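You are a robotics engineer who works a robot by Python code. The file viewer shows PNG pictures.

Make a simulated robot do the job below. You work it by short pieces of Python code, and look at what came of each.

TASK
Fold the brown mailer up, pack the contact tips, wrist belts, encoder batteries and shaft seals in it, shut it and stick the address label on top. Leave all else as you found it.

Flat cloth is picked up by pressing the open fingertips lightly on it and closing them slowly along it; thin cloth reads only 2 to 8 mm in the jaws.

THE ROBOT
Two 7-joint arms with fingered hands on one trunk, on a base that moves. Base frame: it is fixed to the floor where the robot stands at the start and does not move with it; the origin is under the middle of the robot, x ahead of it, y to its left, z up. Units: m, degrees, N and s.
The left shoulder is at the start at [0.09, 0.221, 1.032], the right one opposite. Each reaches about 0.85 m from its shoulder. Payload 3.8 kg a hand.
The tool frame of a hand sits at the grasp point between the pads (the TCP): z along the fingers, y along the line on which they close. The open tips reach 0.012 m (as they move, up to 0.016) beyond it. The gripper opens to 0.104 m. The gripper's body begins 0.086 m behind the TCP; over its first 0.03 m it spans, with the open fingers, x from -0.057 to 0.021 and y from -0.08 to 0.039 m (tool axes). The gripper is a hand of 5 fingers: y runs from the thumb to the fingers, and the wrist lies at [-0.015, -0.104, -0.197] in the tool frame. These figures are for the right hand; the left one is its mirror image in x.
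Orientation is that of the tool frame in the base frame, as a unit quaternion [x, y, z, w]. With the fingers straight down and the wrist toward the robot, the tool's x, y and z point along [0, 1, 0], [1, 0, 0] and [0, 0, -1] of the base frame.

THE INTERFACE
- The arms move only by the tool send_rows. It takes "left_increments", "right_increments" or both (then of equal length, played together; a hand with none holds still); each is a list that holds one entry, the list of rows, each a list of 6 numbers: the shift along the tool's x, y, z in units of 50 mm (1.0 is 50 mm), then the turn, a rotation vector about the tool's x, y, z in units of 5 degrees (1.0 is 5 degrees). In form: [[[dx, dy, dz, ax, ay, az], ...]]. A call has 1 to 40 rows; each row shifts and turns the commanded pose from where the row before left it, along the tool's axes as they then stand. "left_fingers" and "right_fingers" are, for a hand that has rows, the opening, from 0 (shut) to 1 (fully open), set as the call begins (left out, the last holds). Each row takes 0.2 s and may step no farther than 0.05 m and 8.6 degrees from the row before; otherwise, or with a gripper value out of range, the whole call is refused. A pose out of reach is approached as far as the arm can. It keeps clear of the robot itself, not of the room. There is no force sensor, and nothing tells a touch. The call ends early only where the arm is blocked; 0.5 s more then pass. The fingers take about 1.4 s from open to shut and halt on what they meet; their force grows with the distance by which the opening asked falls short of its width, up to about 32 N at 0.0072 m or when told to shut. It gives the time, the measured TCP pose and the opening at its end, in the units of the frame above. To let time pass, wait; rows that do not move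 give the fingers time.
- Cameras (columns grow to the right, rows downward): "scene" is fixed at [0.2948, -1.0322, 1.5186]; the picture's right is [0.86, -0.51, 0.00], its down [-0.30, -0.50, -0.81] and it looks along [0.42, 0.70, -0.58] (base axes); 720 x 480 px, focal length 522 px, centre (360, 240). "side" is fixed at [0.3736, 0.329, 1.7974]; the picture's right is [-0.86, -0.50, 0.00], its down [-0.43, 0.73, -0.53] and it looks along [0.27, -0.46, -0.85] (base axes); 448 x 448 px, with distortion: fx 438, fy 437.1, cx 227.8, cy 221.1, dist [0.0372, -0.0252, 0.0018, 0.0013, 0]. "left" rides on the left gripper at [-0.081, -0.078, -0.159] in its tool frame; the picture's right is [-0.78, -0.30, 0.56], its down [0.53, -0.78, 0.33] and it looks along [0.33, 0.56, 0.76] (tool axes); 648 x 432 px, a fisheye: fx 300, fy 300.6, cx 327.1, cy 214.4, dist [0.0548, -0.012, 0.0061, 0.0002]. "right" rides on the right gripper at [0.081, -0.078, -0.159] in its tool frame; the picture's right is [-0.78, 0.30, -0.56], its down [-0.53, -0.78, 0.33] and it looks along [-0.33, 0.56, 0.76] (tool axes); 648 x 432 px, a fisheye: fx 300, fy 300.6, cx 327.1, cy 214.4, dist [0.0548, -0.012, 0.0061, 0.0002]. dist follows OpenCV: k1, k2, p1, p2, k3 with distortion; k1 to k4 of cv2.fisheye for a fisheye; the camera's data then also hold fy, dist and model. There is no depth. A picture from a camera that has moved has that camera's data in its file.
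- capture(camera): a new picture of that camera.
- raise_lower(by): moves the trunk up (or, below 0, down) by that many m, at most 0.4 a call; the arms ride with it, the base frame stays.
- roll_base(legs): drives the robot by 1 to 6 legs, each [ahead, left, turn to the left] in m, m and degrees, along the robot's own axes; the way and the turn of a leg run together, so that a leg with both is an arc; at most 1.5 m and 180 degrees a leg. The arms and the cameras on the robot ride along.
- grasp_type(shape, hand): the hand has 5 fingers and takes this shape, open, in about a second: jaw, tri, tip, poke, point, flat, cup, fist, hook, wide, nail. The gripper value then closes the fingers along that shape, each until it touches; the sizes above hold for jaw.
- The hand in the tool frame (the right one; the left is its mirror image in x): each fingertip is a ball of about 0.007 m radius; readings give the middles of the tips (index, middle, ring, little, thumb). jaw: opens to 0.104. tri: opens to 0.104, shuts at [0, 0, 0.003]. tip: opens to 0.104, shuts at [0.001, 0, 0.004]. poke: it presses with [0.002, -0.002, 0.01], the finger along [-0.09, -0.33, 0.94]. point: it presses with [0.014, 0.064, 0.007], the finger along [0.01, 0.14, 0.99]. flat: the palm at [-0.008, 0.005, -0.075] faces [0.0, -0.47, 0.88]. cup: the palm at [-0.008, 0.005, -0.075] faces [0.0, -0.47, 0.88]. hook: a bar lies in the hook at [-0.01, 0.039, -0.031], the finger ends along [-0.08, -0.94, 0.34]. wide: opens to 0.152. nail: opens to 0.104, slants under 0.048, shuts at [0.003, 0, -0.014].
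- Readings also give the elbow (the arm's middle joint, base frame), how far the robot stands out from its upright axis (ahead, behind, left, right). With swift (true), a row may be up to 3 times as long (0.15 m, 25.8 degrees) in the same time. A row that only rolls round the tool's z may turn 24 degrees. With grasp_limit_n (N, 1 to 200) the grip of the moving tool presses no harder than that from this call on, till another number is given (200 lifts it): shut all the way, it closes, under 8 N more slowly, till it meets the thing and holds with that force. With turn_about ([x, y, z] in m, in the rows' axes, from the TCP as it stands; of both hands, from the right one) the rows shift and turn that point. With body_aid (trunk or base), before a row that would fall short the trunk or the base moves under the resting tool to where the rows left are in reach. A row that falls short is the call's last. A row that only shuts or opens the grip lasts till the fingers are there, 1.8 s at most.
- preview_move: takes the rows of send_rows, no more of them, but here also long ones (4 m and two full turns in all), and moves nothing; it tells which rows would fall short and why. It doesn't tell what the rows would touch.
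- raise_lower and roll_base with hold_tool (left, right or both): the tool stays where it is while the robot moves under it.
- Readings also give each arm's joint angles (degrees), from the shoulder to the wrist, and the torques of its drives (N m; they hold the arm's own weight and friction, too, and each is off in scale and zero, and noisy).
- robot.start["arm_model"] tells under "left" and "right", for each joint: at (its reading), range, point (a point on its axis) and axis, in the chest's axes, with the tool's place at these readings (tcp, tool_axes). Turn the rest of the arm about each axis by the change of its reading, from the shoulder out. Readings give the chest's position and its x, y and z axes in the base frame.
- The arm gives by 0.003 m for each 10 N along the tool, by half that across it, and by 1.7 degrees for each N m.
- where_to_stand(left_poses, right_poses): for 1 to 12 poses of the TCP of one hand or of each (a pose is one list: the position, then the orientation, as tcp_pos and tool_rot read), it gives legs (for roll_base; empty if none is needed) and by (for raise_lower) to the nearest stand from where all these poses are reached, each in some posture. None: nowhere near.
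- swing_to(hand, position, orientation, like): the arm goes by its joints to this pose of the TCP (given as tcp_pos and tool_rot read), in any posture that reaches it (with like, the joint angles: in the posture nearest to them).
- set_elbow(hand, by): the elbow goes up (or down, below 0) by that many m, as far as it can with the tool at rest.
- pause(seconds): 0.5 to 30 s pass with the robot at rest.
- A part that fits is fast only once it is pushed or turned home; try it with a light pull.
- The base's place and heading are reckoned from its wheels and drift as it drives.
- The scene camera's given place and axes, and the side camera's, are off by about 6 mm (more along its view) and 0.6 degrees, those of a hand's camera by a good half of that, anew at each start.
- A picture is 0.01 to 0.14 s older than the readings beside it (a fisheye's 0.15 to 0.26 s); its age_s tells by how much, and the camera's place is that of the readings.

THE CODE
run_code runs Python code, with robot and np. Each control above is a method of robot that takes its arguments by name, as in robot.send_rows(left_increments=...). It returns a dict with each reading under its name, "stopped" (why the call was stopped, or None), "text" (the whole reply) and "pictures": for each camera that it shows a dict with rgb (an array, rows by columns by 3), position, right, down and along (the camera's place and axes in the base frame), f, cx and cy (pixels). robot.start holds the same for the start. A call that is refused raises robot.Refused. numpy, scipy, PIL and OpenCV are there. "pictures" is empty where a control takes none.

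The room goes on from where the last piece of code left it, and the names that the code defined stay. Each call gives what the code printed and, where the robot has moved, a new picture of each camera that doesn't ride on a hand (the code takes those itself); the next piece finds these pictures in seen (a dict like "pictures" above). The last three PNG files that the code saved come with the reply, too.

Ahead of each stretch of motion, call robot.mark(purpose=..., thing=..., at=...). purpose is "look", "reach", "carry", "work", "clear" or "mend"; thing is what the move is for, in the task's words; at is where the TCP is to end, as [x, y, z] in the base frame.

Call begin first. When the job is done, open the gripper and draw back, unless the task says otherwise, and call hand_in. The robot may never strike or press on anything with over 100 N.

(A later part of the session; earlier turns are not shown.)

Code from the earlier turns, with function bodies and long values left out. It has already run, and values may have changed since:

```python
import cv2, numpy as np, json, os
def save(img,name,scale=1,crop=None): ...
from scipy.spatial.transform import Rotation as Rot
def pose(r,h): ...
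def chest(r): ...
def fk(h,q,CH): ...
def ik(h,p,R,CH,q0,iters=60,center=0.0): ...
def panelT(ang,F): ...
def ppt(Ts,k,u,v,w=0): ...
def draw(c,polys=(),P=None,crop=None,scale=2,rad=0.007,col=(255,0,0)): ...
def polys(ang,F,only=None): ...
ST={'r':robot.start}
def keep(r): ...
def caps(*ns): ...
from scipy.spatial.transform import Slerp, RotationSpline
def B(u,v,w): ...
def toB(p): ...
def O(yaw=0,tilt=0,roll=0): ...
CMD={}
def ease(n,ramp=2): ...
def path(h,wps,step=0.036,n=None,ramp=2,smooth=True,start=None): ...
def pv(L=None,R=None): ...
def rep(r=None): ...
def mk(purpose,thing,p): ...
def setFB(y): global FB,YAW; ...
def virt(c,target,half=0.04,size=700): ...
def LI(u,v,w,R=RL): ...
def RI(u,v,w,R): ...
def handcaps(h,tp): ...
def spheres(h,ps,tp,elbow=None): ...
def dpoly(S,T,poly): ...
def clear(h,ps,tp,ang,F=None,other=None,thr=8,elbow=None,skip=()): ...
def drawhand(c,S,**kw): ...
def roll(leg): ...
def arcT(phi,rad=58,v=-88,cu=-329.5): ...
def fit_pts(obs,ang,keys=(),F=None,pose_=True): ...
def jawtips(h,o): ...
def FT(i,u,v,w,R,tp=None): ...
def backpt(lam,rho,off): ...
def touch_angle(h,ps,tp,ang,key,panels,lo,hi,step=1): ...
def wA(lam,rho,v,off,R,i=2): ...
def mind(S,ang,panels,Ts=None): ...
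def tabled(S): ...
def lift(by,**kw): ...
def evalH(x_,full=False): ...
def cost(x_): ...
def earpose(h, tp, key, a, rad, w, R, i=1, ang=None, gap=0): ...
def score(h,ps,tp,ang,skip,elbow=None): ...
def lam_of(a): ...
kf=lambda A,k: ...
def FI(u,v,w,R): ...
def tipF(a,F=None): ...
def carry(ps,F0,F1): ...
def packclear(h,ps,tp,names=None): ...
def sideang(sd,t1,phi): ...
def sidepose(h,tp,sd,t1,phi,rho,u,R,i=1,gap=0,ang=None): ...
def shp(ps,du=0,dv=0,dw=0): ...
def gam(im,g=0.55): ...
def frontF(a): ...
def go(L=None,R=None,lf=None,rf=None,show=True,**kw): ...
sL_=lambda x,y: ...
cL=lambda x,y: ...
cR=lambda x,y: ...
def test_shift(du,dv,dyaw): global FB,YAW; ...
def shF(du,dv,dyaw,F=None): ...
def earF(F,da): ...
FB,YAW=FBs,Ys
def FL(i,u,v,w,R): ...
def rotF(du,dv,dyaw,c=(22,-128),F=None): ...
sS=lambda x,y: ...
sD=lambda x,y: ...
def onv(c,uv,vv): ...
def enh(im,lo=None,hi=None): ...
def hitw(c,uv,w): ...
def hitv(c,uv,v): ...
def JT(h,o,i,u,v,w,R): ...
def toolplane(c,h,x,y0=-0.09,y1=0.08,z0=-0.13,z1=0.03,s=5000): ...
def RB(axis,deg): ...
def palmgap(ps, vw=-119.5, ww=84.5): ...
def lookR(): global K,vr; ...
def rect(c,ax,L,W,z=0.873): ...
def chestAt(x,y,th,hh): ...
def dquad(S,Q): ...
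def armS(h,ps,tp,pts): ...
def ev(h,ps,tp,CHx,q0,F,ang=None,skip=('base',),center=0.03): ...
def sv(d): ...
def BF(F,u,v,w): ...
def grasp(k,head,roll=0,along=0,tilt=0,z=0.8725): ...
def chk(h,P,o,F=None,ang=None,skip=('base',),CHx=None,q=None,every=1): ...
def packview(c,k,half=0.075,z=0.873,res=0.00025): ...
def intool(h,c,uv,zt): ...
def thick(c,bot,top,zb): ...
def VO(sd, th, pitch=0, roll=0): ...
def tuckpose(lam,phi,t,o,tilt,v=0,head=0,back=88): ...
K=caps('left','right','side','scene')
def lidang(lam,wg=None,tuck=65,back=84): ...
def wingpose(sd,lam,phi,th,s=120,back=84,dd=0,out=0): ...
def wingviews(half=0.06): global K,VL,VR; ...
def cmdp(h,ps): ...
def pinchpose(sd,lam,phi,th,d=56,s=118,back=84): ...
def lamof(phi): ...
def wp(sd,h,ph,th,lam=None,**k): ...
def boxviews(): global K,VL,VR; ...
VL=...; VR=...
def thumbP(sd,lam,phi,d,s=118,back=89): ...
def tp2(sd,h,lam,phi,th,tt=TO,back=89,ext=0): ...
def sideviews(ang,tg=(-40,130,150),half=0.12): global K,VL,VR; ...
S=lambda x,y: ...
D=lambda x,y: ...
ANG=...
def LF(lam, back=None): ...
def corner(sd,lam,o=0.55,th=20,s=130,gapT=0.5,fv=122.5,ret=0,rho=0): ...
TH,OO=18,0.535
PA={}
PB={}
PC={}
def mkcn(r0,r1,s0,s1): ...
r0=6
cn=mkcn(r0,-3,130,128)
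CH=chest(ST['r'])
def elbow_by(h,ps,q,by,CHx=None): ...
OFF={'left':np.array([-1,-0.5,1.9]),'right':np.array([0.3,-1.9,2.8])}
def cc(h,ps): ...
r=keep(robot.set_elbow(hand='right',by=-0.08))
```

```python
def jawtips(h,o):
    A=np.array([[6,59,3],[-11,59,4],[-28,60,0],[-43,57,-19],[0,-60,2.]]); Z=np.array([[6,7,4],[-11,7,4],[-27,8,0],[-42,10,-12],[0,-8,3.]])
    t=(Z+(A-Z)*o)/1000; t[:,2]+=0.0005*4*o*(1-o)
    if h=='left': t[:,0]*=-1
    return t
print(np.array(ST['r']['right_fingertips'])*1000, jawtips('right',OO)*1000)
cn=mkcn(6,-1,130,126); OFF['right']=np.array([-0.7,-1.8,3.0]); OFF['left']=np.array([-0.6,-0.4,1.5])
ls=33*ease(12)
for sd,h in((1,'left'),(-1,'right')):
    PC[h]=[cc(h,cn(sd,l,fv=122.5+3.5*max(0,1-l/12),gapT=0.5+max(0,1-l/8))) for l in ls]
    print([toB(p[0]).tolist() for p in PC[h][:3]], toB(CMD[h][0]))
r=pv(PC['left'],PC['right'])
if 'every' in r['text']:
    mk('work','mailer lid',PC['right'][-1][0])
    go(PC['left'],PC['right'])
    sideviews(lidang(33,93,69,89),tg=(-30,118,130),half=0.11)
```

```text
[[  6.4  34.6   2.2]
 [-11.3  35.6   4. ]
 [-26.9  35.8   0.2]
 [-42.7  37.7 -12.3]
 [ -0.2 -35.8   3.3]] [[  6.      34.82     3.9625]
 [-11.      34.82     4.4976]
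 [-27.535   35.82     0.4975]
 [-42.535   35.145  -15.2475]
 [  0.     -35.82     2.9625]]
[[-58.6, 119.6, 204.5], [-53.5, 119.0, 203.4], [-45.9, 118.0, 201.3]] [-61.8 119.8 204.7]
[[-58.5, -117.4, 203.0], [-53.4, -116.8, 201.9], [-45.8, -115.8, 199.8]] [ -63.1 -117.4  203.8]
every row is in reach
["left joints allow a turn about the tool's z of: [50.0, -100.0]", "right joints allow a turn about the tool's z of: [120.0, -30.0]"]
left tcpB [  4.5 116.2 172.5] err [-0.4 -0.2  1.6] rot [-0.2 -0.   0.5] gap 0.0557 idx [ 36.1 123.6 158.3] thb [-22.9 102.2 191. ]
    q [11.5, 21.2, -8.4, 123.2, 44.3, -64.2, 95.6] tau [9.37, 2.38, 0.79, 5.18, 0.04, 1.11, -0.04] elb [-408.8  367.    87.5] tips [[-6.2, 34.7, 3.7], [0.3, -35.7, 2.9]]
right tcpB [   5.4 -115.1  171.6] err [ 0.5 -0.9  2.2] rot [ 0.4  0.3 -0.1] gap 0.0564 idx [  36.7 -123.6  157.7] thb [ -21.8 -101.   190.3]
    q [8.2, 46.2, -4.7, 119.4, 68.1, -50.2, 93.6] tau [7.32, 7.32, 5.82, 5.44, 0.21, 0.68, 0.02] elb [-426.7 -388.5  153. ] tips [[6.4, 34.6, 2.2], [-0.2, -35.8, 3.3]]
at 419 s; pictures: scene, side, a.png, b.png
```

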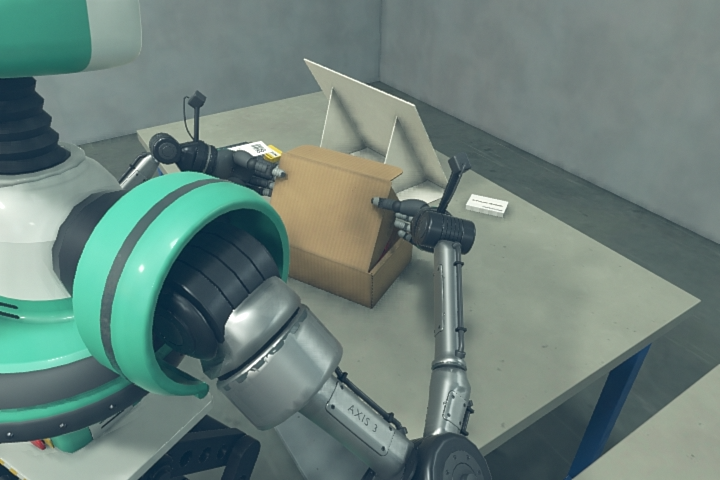

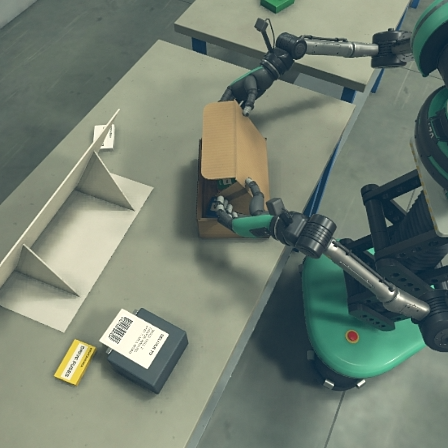

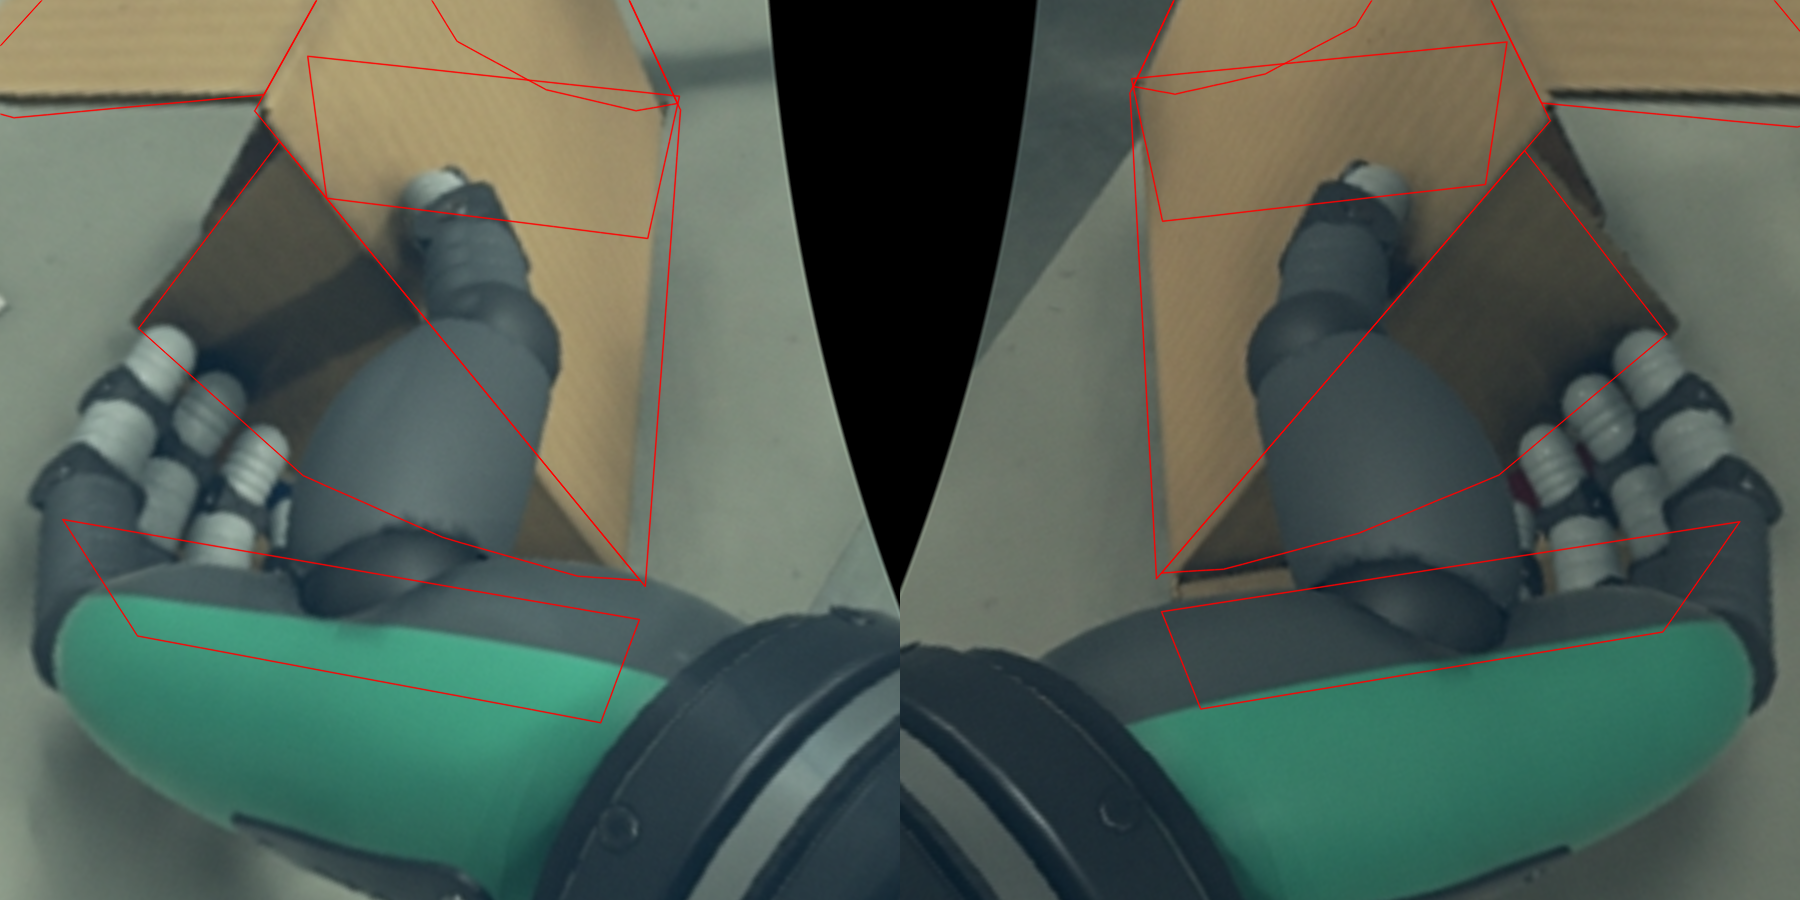

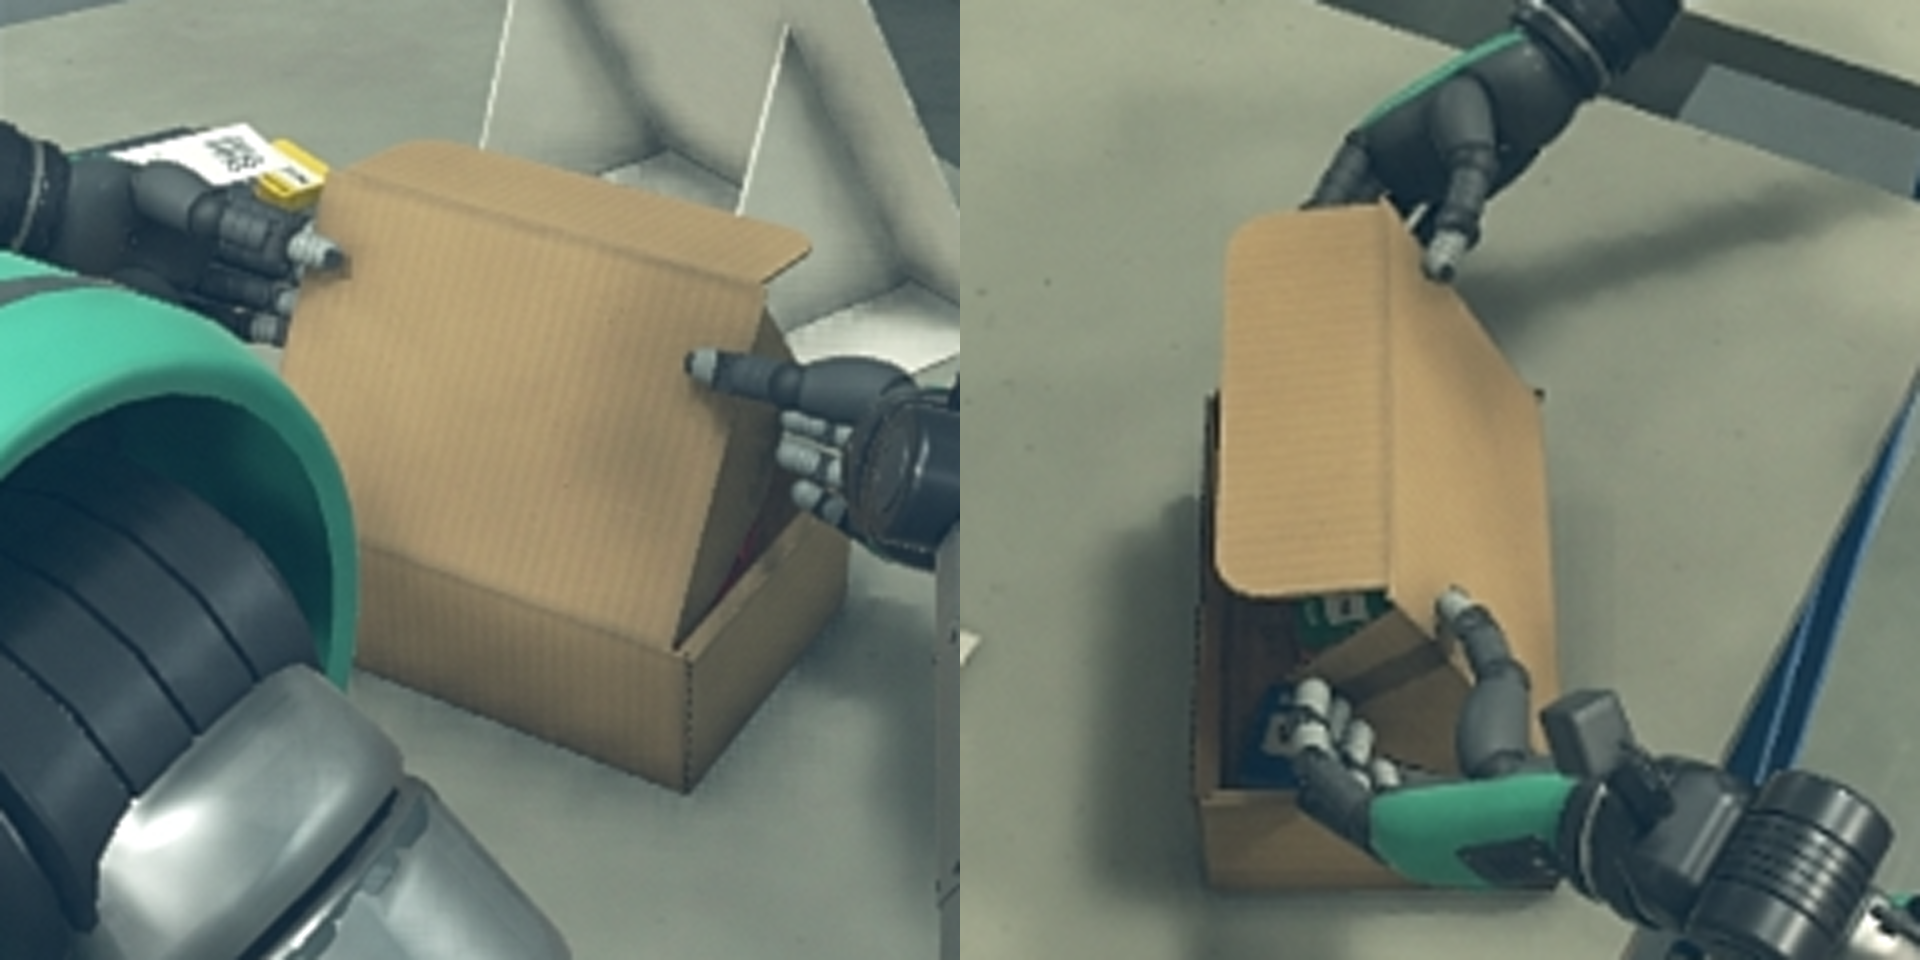

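```python
p_=B(5,0,0); setFB([p_[0],p_[1],YAW]); print(FB[:3,3],YAW)
ls=31.6+(50-31.6)*ease(8)
for sd,h in((1,'left'),(-1,'right')):
    OFF[h]=(pose(ST['r'],h)[0]-CMD[h][0])@FB[:3,:3]*1000
    PC[h]=[cc(h,corner(sd,l,OO,TH,s=125-3*(l-31.6)/18.4,rho=2.8-7*(l-31.6)/18.4,fv=122.8)[0]) for l in ls]
    print([toB(p[0]).tolist() for p in PC[h][:2]], toB(CMD[h][0]))
    print(clear(h,(PC[h][-1][0]+FB[:3,:3]@OFF[h]/1000,PC[h][-1][1]),np.array(ST['r'][h+'_fingertips']),lidang(50,92,69,89),thr=12))
print(corner(1,50,OO,TH,s=122,rho=-4.2)[1])
```

```text
[ 0.6895 -0.2659  0.862 ] 29.861584052888706
[[2.4, 116.5, 168.9], [5.6, 116.5, 165.8]] [ -0.1 116.4 170.9]
lid:thb-2 wL:idxD-2,midD-3,rngD2,thb4 sL:rngD10,litD5 rL:rngD9,litD5 iL:rngD11
[[1.5, -115.4, 168.3], [4.7, -115.4, 165.2]] [  -0.  -114.2  169.4]
lid:thb-2 wR:idxD-1,midD-2,rngD2,thb4 sR:rngD9,litD4 rR:rngD8,litD5 iR:rngD10,litD12
[[132.9 123.  -58.9]
 [116.  122.5 -60.3]
 [ 99.5 126.6 -61.2]
 [ 84.1 141.4 -56.8]
 [122.  102.1   8. ]]
at 419 s; pictures: none, as the robot has not moved
```

```python
r=pv(PC['left'],PC['right'])
if 'every' in r['text']:
    mk('work','mailer lid',PC['right'][-1][0])
    go(PC['left'],PC['right'])
    sideviews(lidang(50,93,69,89),tg=(10,118,120),half=0.12)
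```

```text
every row is in reach
["left joints allow a turn about the tool's z of: [50.0, -100.0]", "right joints allow a turn about the tool's z of: [120.0, -210.0]"]
left tcpB [ 24.5 117.  140.3] err [-1.6  0.5  1.1] rot [0.  0.5 0.1] gap 0.056 idx [ 52.6 124.3 119.9] thb [  1.5 103.2 164. ]
    q [19.0, 20.1, -10.6, 113.0, 47.0, -72.1, 98.9] tau [12.14, 2.2, 0.66, 5.12, 0.15, 0.82, -0.11] elb [-376.1  359.    95.7] tips [[-6.2, 34.7, 3.7], [0.3, -35.7, 2.9]]
right tcpB [  25.  -117.   142.9] err [-0.2 -1.5  4.3] rot [0.2 0.2 0.5] gap 0.0554 idx [  53.  -125.3  123.1] thb [   2.8 -103.8  165.9]
    q [18.7, 44.5, -11.9, 109.5, 70.5, -59.1, 96.1] tau [8.79, 6.91, 6.5, 5.83, 0.31, 0.83, 0.08] elb [-397.4 -376.5  154.2] tips [[6.4, 34.6, 2.2], [0.1, -34.4, 2.9]]
at 421 s; pictures: scene, side, a.png, b.png
```

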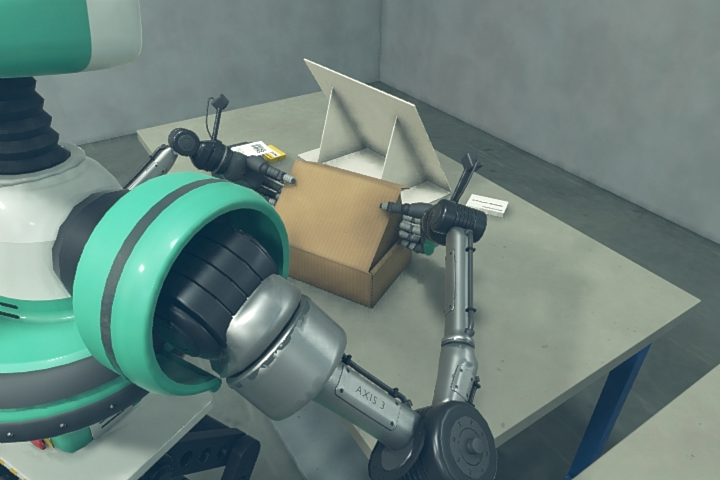

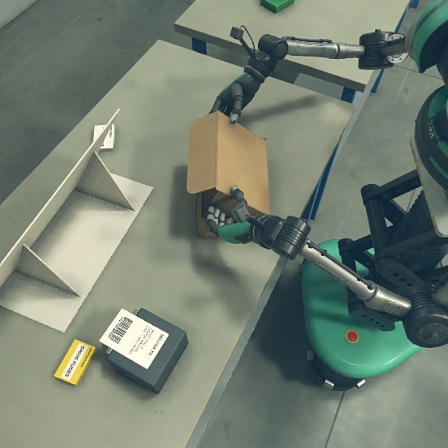

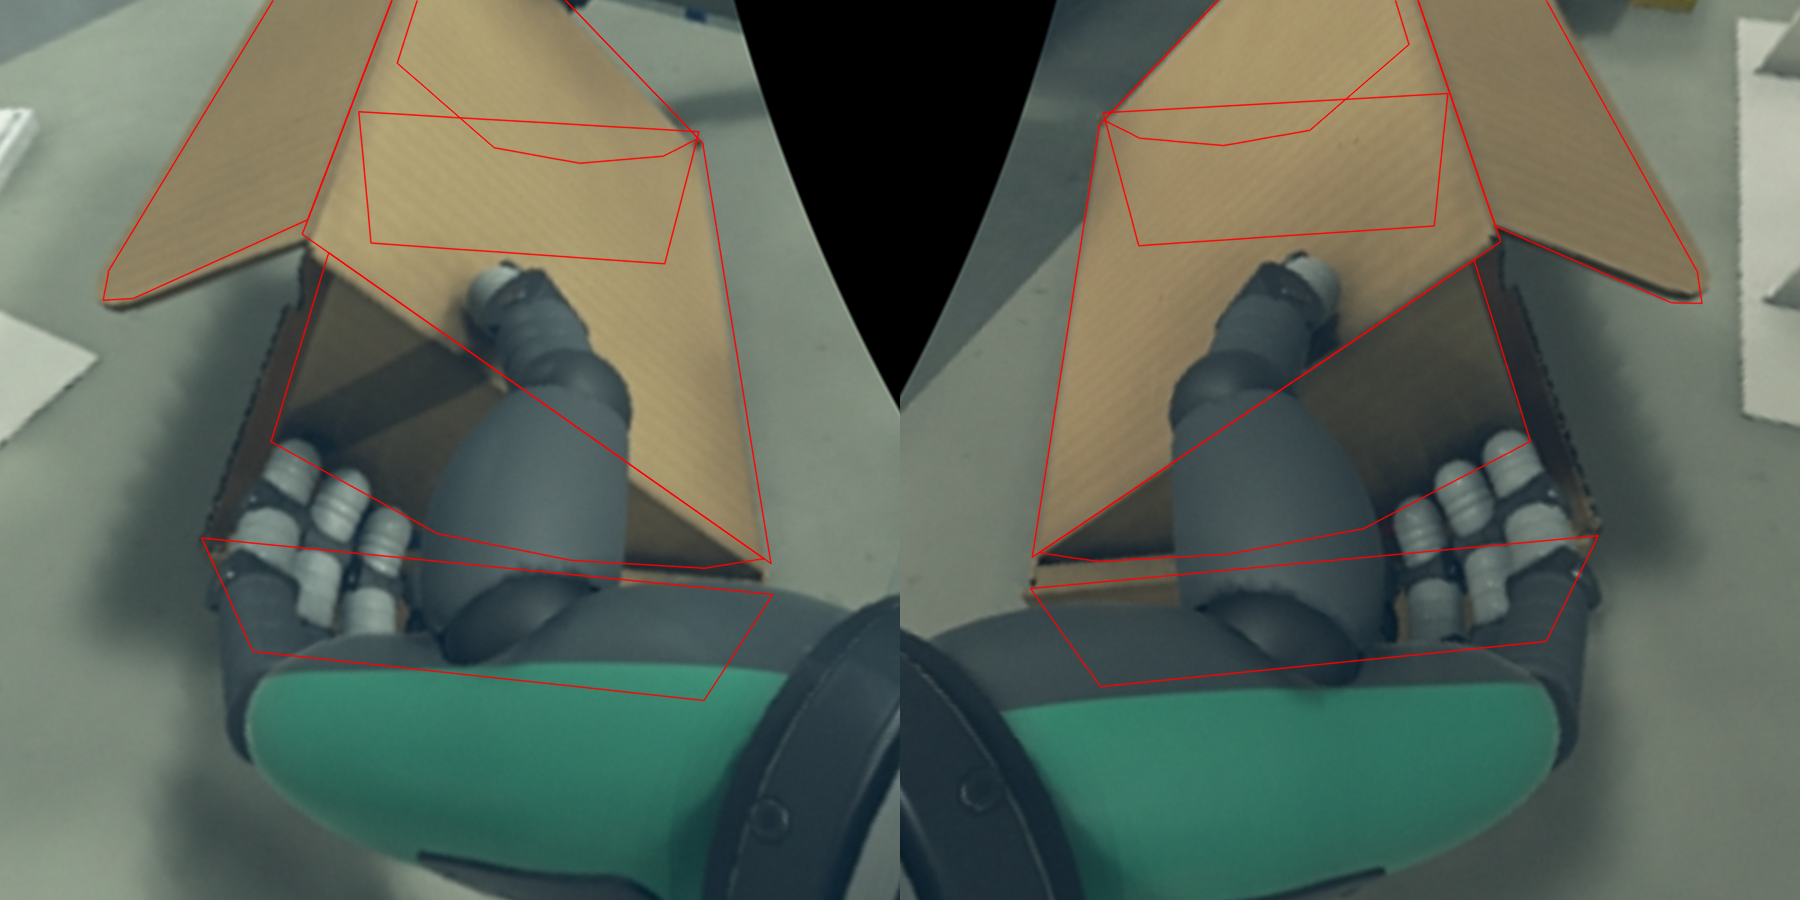

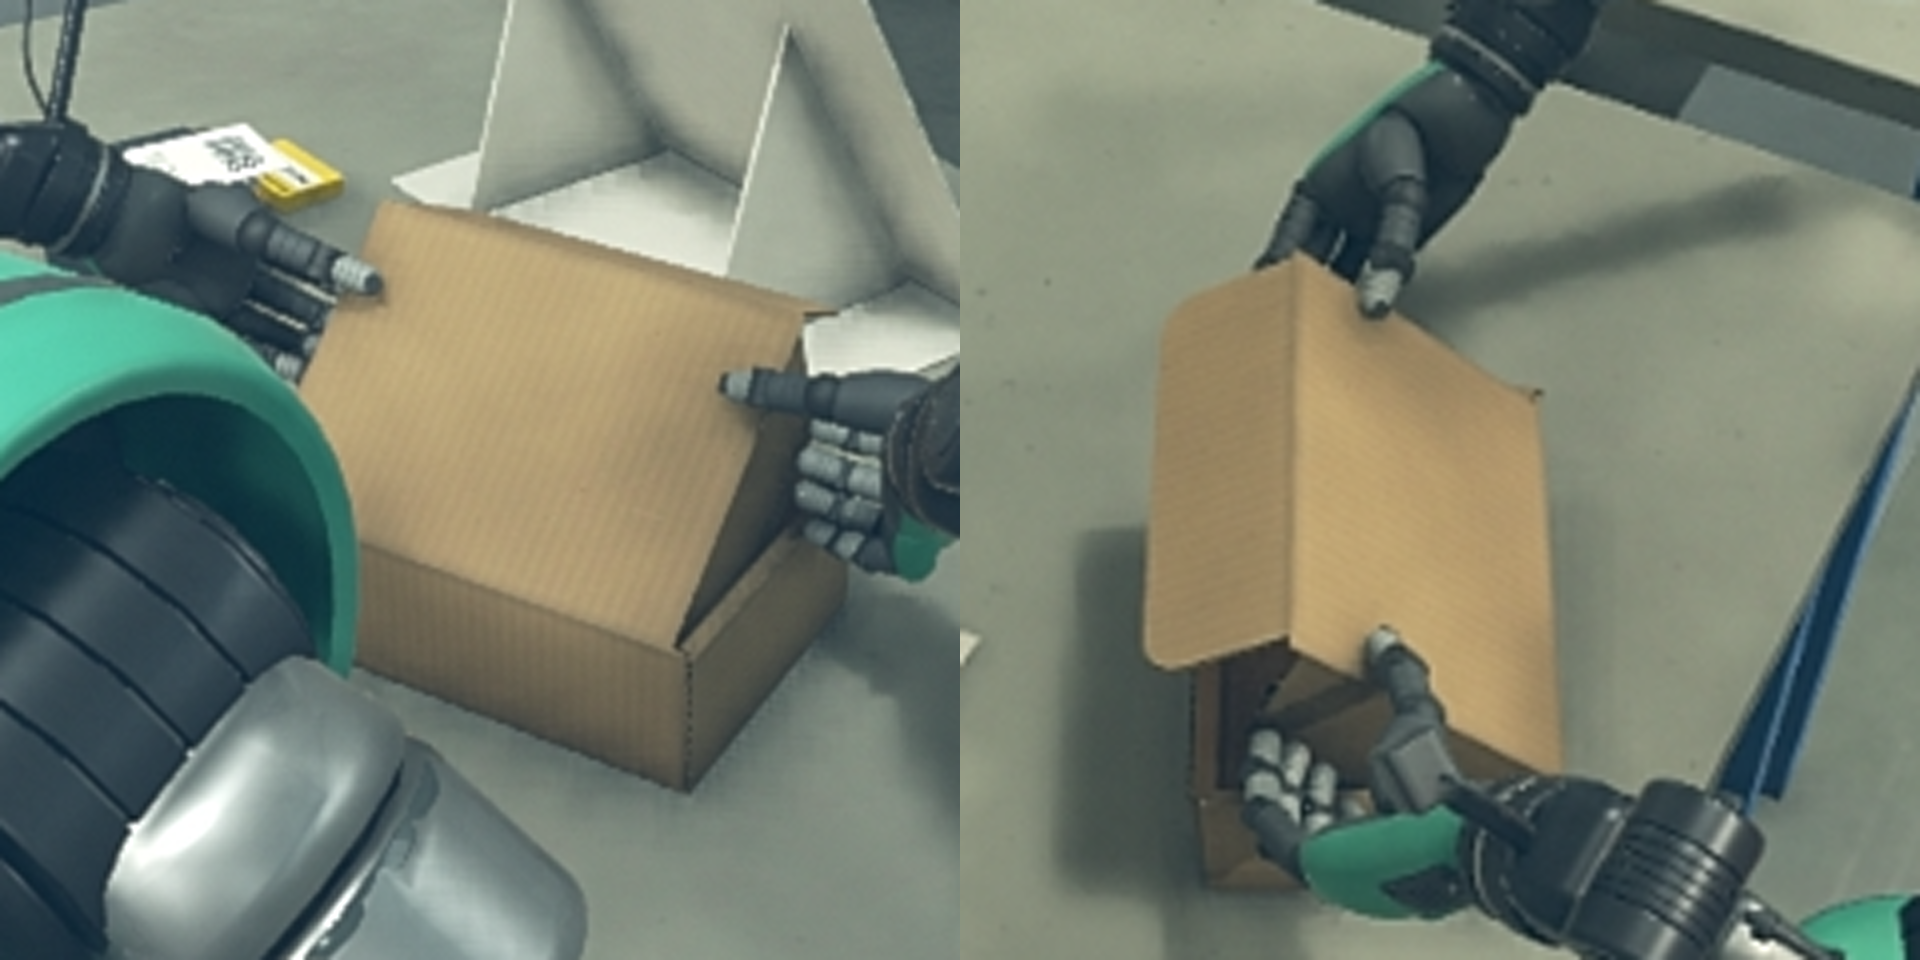

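```python
CH=chest(ST['r'])
from scipy.optimize import brentq
def tk(lam,phi,t,o,v=8,g=0,gf=0,back=89):
    tp=jawtips('right',o); M=LF(lam,back); Mi=np.linalg.inv(M); ph=np.radians(phi)
    P=(M@np.r_[np.array([165+t*np.cos(ph)+(8.5+gf)*np.sin(ph),v-11,-(t*np.sin(ph)-(8.5+gf)*np.cos(ph))])/1000,1])[:3]
    def f(tl):
        R=O(0,tl); p=P-R@tp[1]; return (Mi@np.r_[p+R@tp[4],1])[2]*1000-8.5-g
    tl=brentq(f,-40,50); R=O(0,tl); p=P-R@tp[1]
    return (p,R),tl,(Mi@np.r_[p+R@tp[4],1])[0]*1000
for o in(0.7,0.8):
  for lam,phi,t in((50,69,37),(57,69,37),(58,85,37),(60,102,37),(66,102,37),(72,98,37),(60,102,44),(66,102,44),(70,99,44)):
    ps,tl,s=tk(lam,phi,t,o); a=lidang(lam,90,phi,89); Ts=panelT(a,FB)
    print(o,lam,phi,t,'tilt%.0f s%.0f'%(tl,s),toB(ps[0]),'tip',toB(ppt(Ts,'tuck',-402.5,0))[[0,2]],clear('right',ps,jawtips('right',o),a,other=(CMD['left'],jawtips('left',OO)),thr=10))
```

```text
0.7 50 69 37 tilt14 s108 [ 33.8   8.  169.3] tip [104.3 150.7] lid:thb-1 tuck:idxD0,midD-1,rngD3
0.7 57 69 37 tilt7 s108 [ 43.8   8.  154.1] tip [111.5 126.9] lid:thb-1 tuck:idxD0,midD-1,rngD3
0.7 58 85 37 tilt3 s101 [ 39.5   8.  145.5] tip [ 98.  109.1] lid:thb-1 tuck:idxD-1,midD-1,rngD2
0.7 60 102 37 tilt-1 s91 [ 33.2   8.  135. ] tip [79.6 93.1] lid:thb-2 tuck:idxD-1,midD-1,rngD1,litD5
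0.7 66 102 37 tilt-7 s91 [ 38.3   8.  122.2] tip [80.  75.7] lid:thb-1 tuck:idxD-1,midD-1,rngD1,litD5
0.7 72 98 37 tilt-13 s94 [ 44.5   8.  109.9] tip [83.7 59.1] front:idxD8,midD8 lid:thb-1 tuck:idxD-1,midD-1,rngD1,litD7
0.7 60 102 44 tilt-6 s94 [ 36.    8.  132.4] tip [79.6 93.1] lid:thb-2 tuck:idxD-1,midD-1,rngD2,litD7
0.7 66 102 44 tilt-12 s94 [ 40.8   8.  119.4] tip [80.  75.7] lid:thb-1 tuck:idxD-1,midD-1,rngD2,litD7
0.7 70 99 44 tilt-16 s97 [ 45.5   8.  111.2] tip [83.1 64.8] front:idxD7,midD6,rngD10 lid:thb-1 tuck:idxD-1,midD-1,rngD2,litD8
0.8 50 69 37 tilt17 s96 [ 29.2   8.  165.4] tip [104.3 150.7] lid:thb-2 tuck:idxD0,midD-1,rngD2
0.8 57 69 37 tilt10 s96 [ 38.8   8.  150.8] tip [111.5 126.9] lid:thb-1 tuck:idxD0,midD-1,rngD2
0.8 58 85 37 tilt6 s89 [ 34.3   8.  142.2] tip [ 98.  109.1] lid:thb-1 tuck:idxD-1,midD-1,rngD2,litD9
0.8 60 102 37 tilt3 s79 [ 27.8   8.  131.8] tip [79.6 93.1] lid:litD7,thb-1 tuck:idxD-1,midD-1,rngD1,litD4
0.8 66 102 37 tilt-3 s79 [ 32.6   8.  119.7] tip [80.  75.7] lid:litD7,thb-1 tuck:idxD-1,midD-1,rngD1,litD4
0.8 72 98 37 tilt-9 s82 [ 38.5   8.  108. ] tip [83.7 59.1] front:idxD8,midD8 lid:litD10,thb-1 tuck:idxD-1,midD-1,rngD1,litD5
0.8 60 102 44 tilt-2 s82 [ 30.2   8.  129.1] tip [79.6 93.1] lid:thb-1 tuck:idxD-1,midD-1,rngD1,litD5
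0.8 66 102 44 tilt-8 s82 [ 34.7   8.  116.7] tip [80.  75.7] lid:thb-2 tuck:idxD-1,midD-1,rngD1,litD5
0.8 70 99 44 tilt-12 s84 [ 39.2   8.  109. ] tip [83.1 64.8] front:idxD7,midD6 lid:thb-1 tuck:idxD-1,midD-1,rngD1,litD6
at 421 s; pictures: none, as the robot has not moved
```

```python
def slerp(R0,R1,t): return Slerp([0,1],Rot.from_matrix([R0,R1]))(t).as_matrix()
R0=CMD['right'][1]; psA,tl,s=tk(50,69,40,0.7,g=9,gf=11); R1=psA[1]; print(toB(psA[0]),tl,s)
PR=path('right',[(B(22,-148,162),slerp(R0,R1,0.12)),(B(26,-135,215),slerp(R0,R1,0.48)),(B(32,-65,232),slerp(R0,R1,0.85)),(B(35,-5,205),R1),psA],n=17)
a=lidang(49,90,69,89); q=ST['r']['right_joint angles']
for i,ps in enumerate(PR):
    d=ev('right',ps,jawtips('right',0.7),CH,q,FB,a,center=0); q=d['q']
    print(i,toB(ps[0]),sv(d),clear('right',ps,jawtips('right',0.7),a,other=(CMD['left'],jawtips('left',OO)),thr=10))
for lam,phi in((57,69),(60,102),(70,99)):
    ps=tk(lam,phi,40,0.7)[0]; d=ev('right',ps,jawtips('right',0.7),CH,q,FB,lidang(lam,90,phi,89),center=0); q=d['q']; print(lam,phi,sv(d),toB(d['el']))
pv(None,PR);
```

```text
[ 41.3   8.  182. ] 8.088403059479068 123.90785187535668
0 [  24.3 -124.   143.4] e0 q[19, 46, -12, 110, 71, -60, 95] mar34(j4) cl6 wR:midD elz1.02 lid:thb7 wR:idxD7,midD7 sR:rngD9 rR:rngD8
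1 [  22.8 -140.1  152.9] e0 q[20, 48, -11, 109, 72, -62, 91] mar34(j4) cl14 lid:thb elz1.03 
2 [  22.  -147.9  165.6] e0 q[24, 50, -12, 110, 72, -65, 88] mar34(j4) cl25 lid:thb elz1.05 
3 [  22.3 -147.   177.9] e0 q[29, 51, -14, 110, 71, -68, 86] mar33(j4) cl32 lid:thb elz1.06 
4 [  23.  -144.9  190. ] e0 q[33, 52, -17, 110, 69, -72, 83] mar33(j4) cl34 tuck:idxD elz1.07 
5 [  23.9 -142.   200.9] e0 q[38, 51, -20, 111, 67, -75, 81] mar33(j4) cl31 tuck:idxD elz1.07 
6 [  25.  -138.4  209.8] e0 q[43, 51, -23, 111, 64, -78, 78] mar33(j4) cl31 tuck:idxD elz1.08 
7 [  26.2 -134.2  215.8] e0 q[47, 50, -26, 111, 62, -81, 75] mar32(j4) cl32 tuck:idxD elz1.09 
8 [  27.3 -127.   220.6] e0 q[51, 49, -29, 111, 59, -83, 72] mar31(j6) cl32 lid:midD elz1.09 
9 [  28.4 -115.9  225. ] e0 q[55, 47, -33, 112, 55, -86, 69] mar29(j6) cl30 tuck:midD elz1.10 
10 [  29.5 -101.7  228.6] e0 q[58, 44, -37, 112, 52, -88, 67] mar26(j6) cl31 tuck:midD elz1.11 
11 [ 30.6 -85.1 231. ] e0 q[62, 41, -41, 112, 48, -90, 65] mar24(j6) cl35 tuck:rngD elz1.11 
12 [ 31.9 -66.7 232. ] e0 q[65, 38, -46, 111, 44, -92, 62] mar22(j6) cl41 tuck:rngD elz1.12 
13 [ 31.7 -40.2 225.7] e0 q[68, 34, -51, 111, 39, -94, 61] mar21(j6) cl38 tuck:midD elz1.12 
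14 [ 33.4  -9.9 209.3] e0 q[70, 29, -57, 109, 34, -94, 60] mar20(j6) cl28 tuck:midD elz1.12 
15 [ 38.6   2.8 193.3] e0 q[69, 27, -59, 107, 31, -93, 60] mar22(j6) cl15 lid:thb elz1.12 
16 [ 41.3   8.  182. ] e0 q[69, 27, -60, 106, 30, -92, 60] mar23(j6) cl5 lid:thb elz1.11 lid:thb5 tuck:idxD9,midD8
57 69 e0 q[67, 26, -61, 102, 31, -90, 59] mar25(j6) cl-1 lid:thb elz1.10 [-227.4 -281.3  241.8]
60 102 e0 q[67, 24, -60, 98, 37, -92, 57] mar22(j6) cl-1 lid:thb elz1.10 [-225.6 -274.   239.2]
70 99 e0 q[68, 20, -59, 86, 44, -93, 52] mar22(j6) cl-1 lid:thb elz1.11 [-216.2 -252.   243.6]
every row is in reach
at 421 s; pictures: scene, side
```

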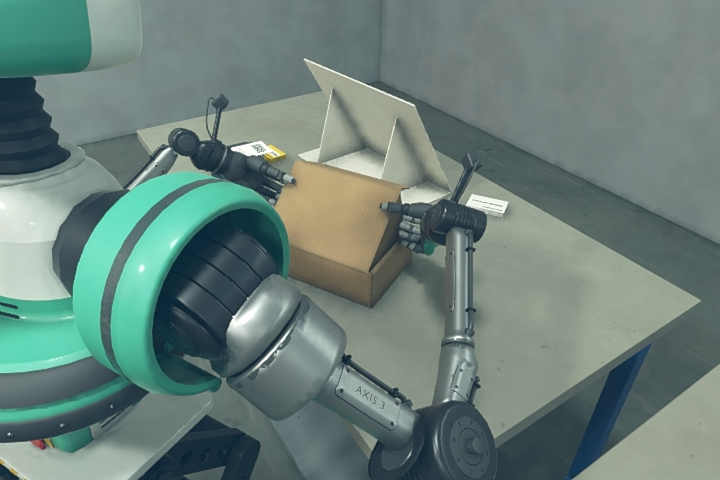

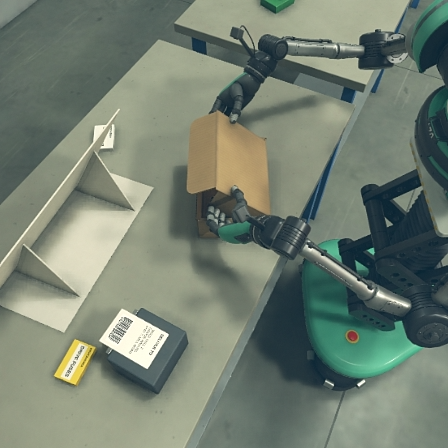

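```python
PR=path('right',[(B(20,-144,166),slerp(R0,R1,0.12)),(B(26,-130,212),slerp(R0,R1,0.48)),(B(32,-65,224),slerp(R0,R1,0.85)),(B(36,-8,204),R1),psA],n=16)
for i,ps in enumerate(PR):
    c=clear('right',ps,jawtips('right',0.7),a,other=(CMD['left'],jawtips('left',OO)),thr=14)
    if c: print(i,c)
mk('reach','mailer tuck flap',PR[-1][0])
go(None,PR,None,0.7)
def topviews(ang,tg=(60,0,130),half=0.15):
    global K,VL,VR
    K=caps('left','right','side','scene')
    VL=virt(K['left'],B(*tg),half,900); VR=virt(K['right'],B(*tg),half,900)
    save(np.hstack([draw(v_,polys(ang,FB,only=('front','lid','tuck','sL','sR')),scale=1) for v_ in(VL,VR)]),'a.png')
    save(np.hstack([cv2.resize(K['scene']['rgb'][110:350,200:440],(960,960),interpolation=cv2.INTER_CUBIC),cv2.resize(K['side']['rgb'][60:252,150:342],(960,960),interpolation=cv2.INTER_CUBIC)]),'b.png')
topviews(lidang(49,90,69,89))
```

```text
0 lid:thb8 wR:idxD6,midD6,rngD11,thb12 sR:rngD10 rR:rngD9
15 lid:thb5 tuck:idxD9,midD8,rngD12
["right joints allow a turn about the tool's z of: [140.0, -160.0]"]
left tcpB [ 24.8 116.7 140.5] err [-1.3  0.1  1.3] rot [0.  0.5 0.1] gap 0.0564 idx [ 52.8 123.9 120.1] thb [  1.7 102.8 164.2]
    q [19.1, 20.1, -10.7, 113.0, 47.0, -72.1, 99.0] tau [10.88, 2.26, 1.23, 4.36, 0.04, 0.75, -0.05] elb [-376.1  359.    95.7] tips [[-6.2, 34.7, 3.7], [0.3, -35.7, 2.9]]
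right tcpB [ 41.7   6.9 185. ] err [ 0.3 -1.1  3. ] rot [0.4 0.1 0.2] gap 0.0744 idx [ 84.6  12.6 186.9] thb [ -1.9   5.9 175.9]
    q [68.4, 26.9, -59.6, 105.9, 30.3, -91.8, 59.8] tau [13.67, 0.63, 8.3, 3.51, -0.63, 0.55, 0.1] elb [-226.6 -284.9  252. ] tips [[5.5, 42.8, 4.1], [-0.9, -44.4, 2.9]]
at 425 s; pictures: scene, side, a.png, b.png
```

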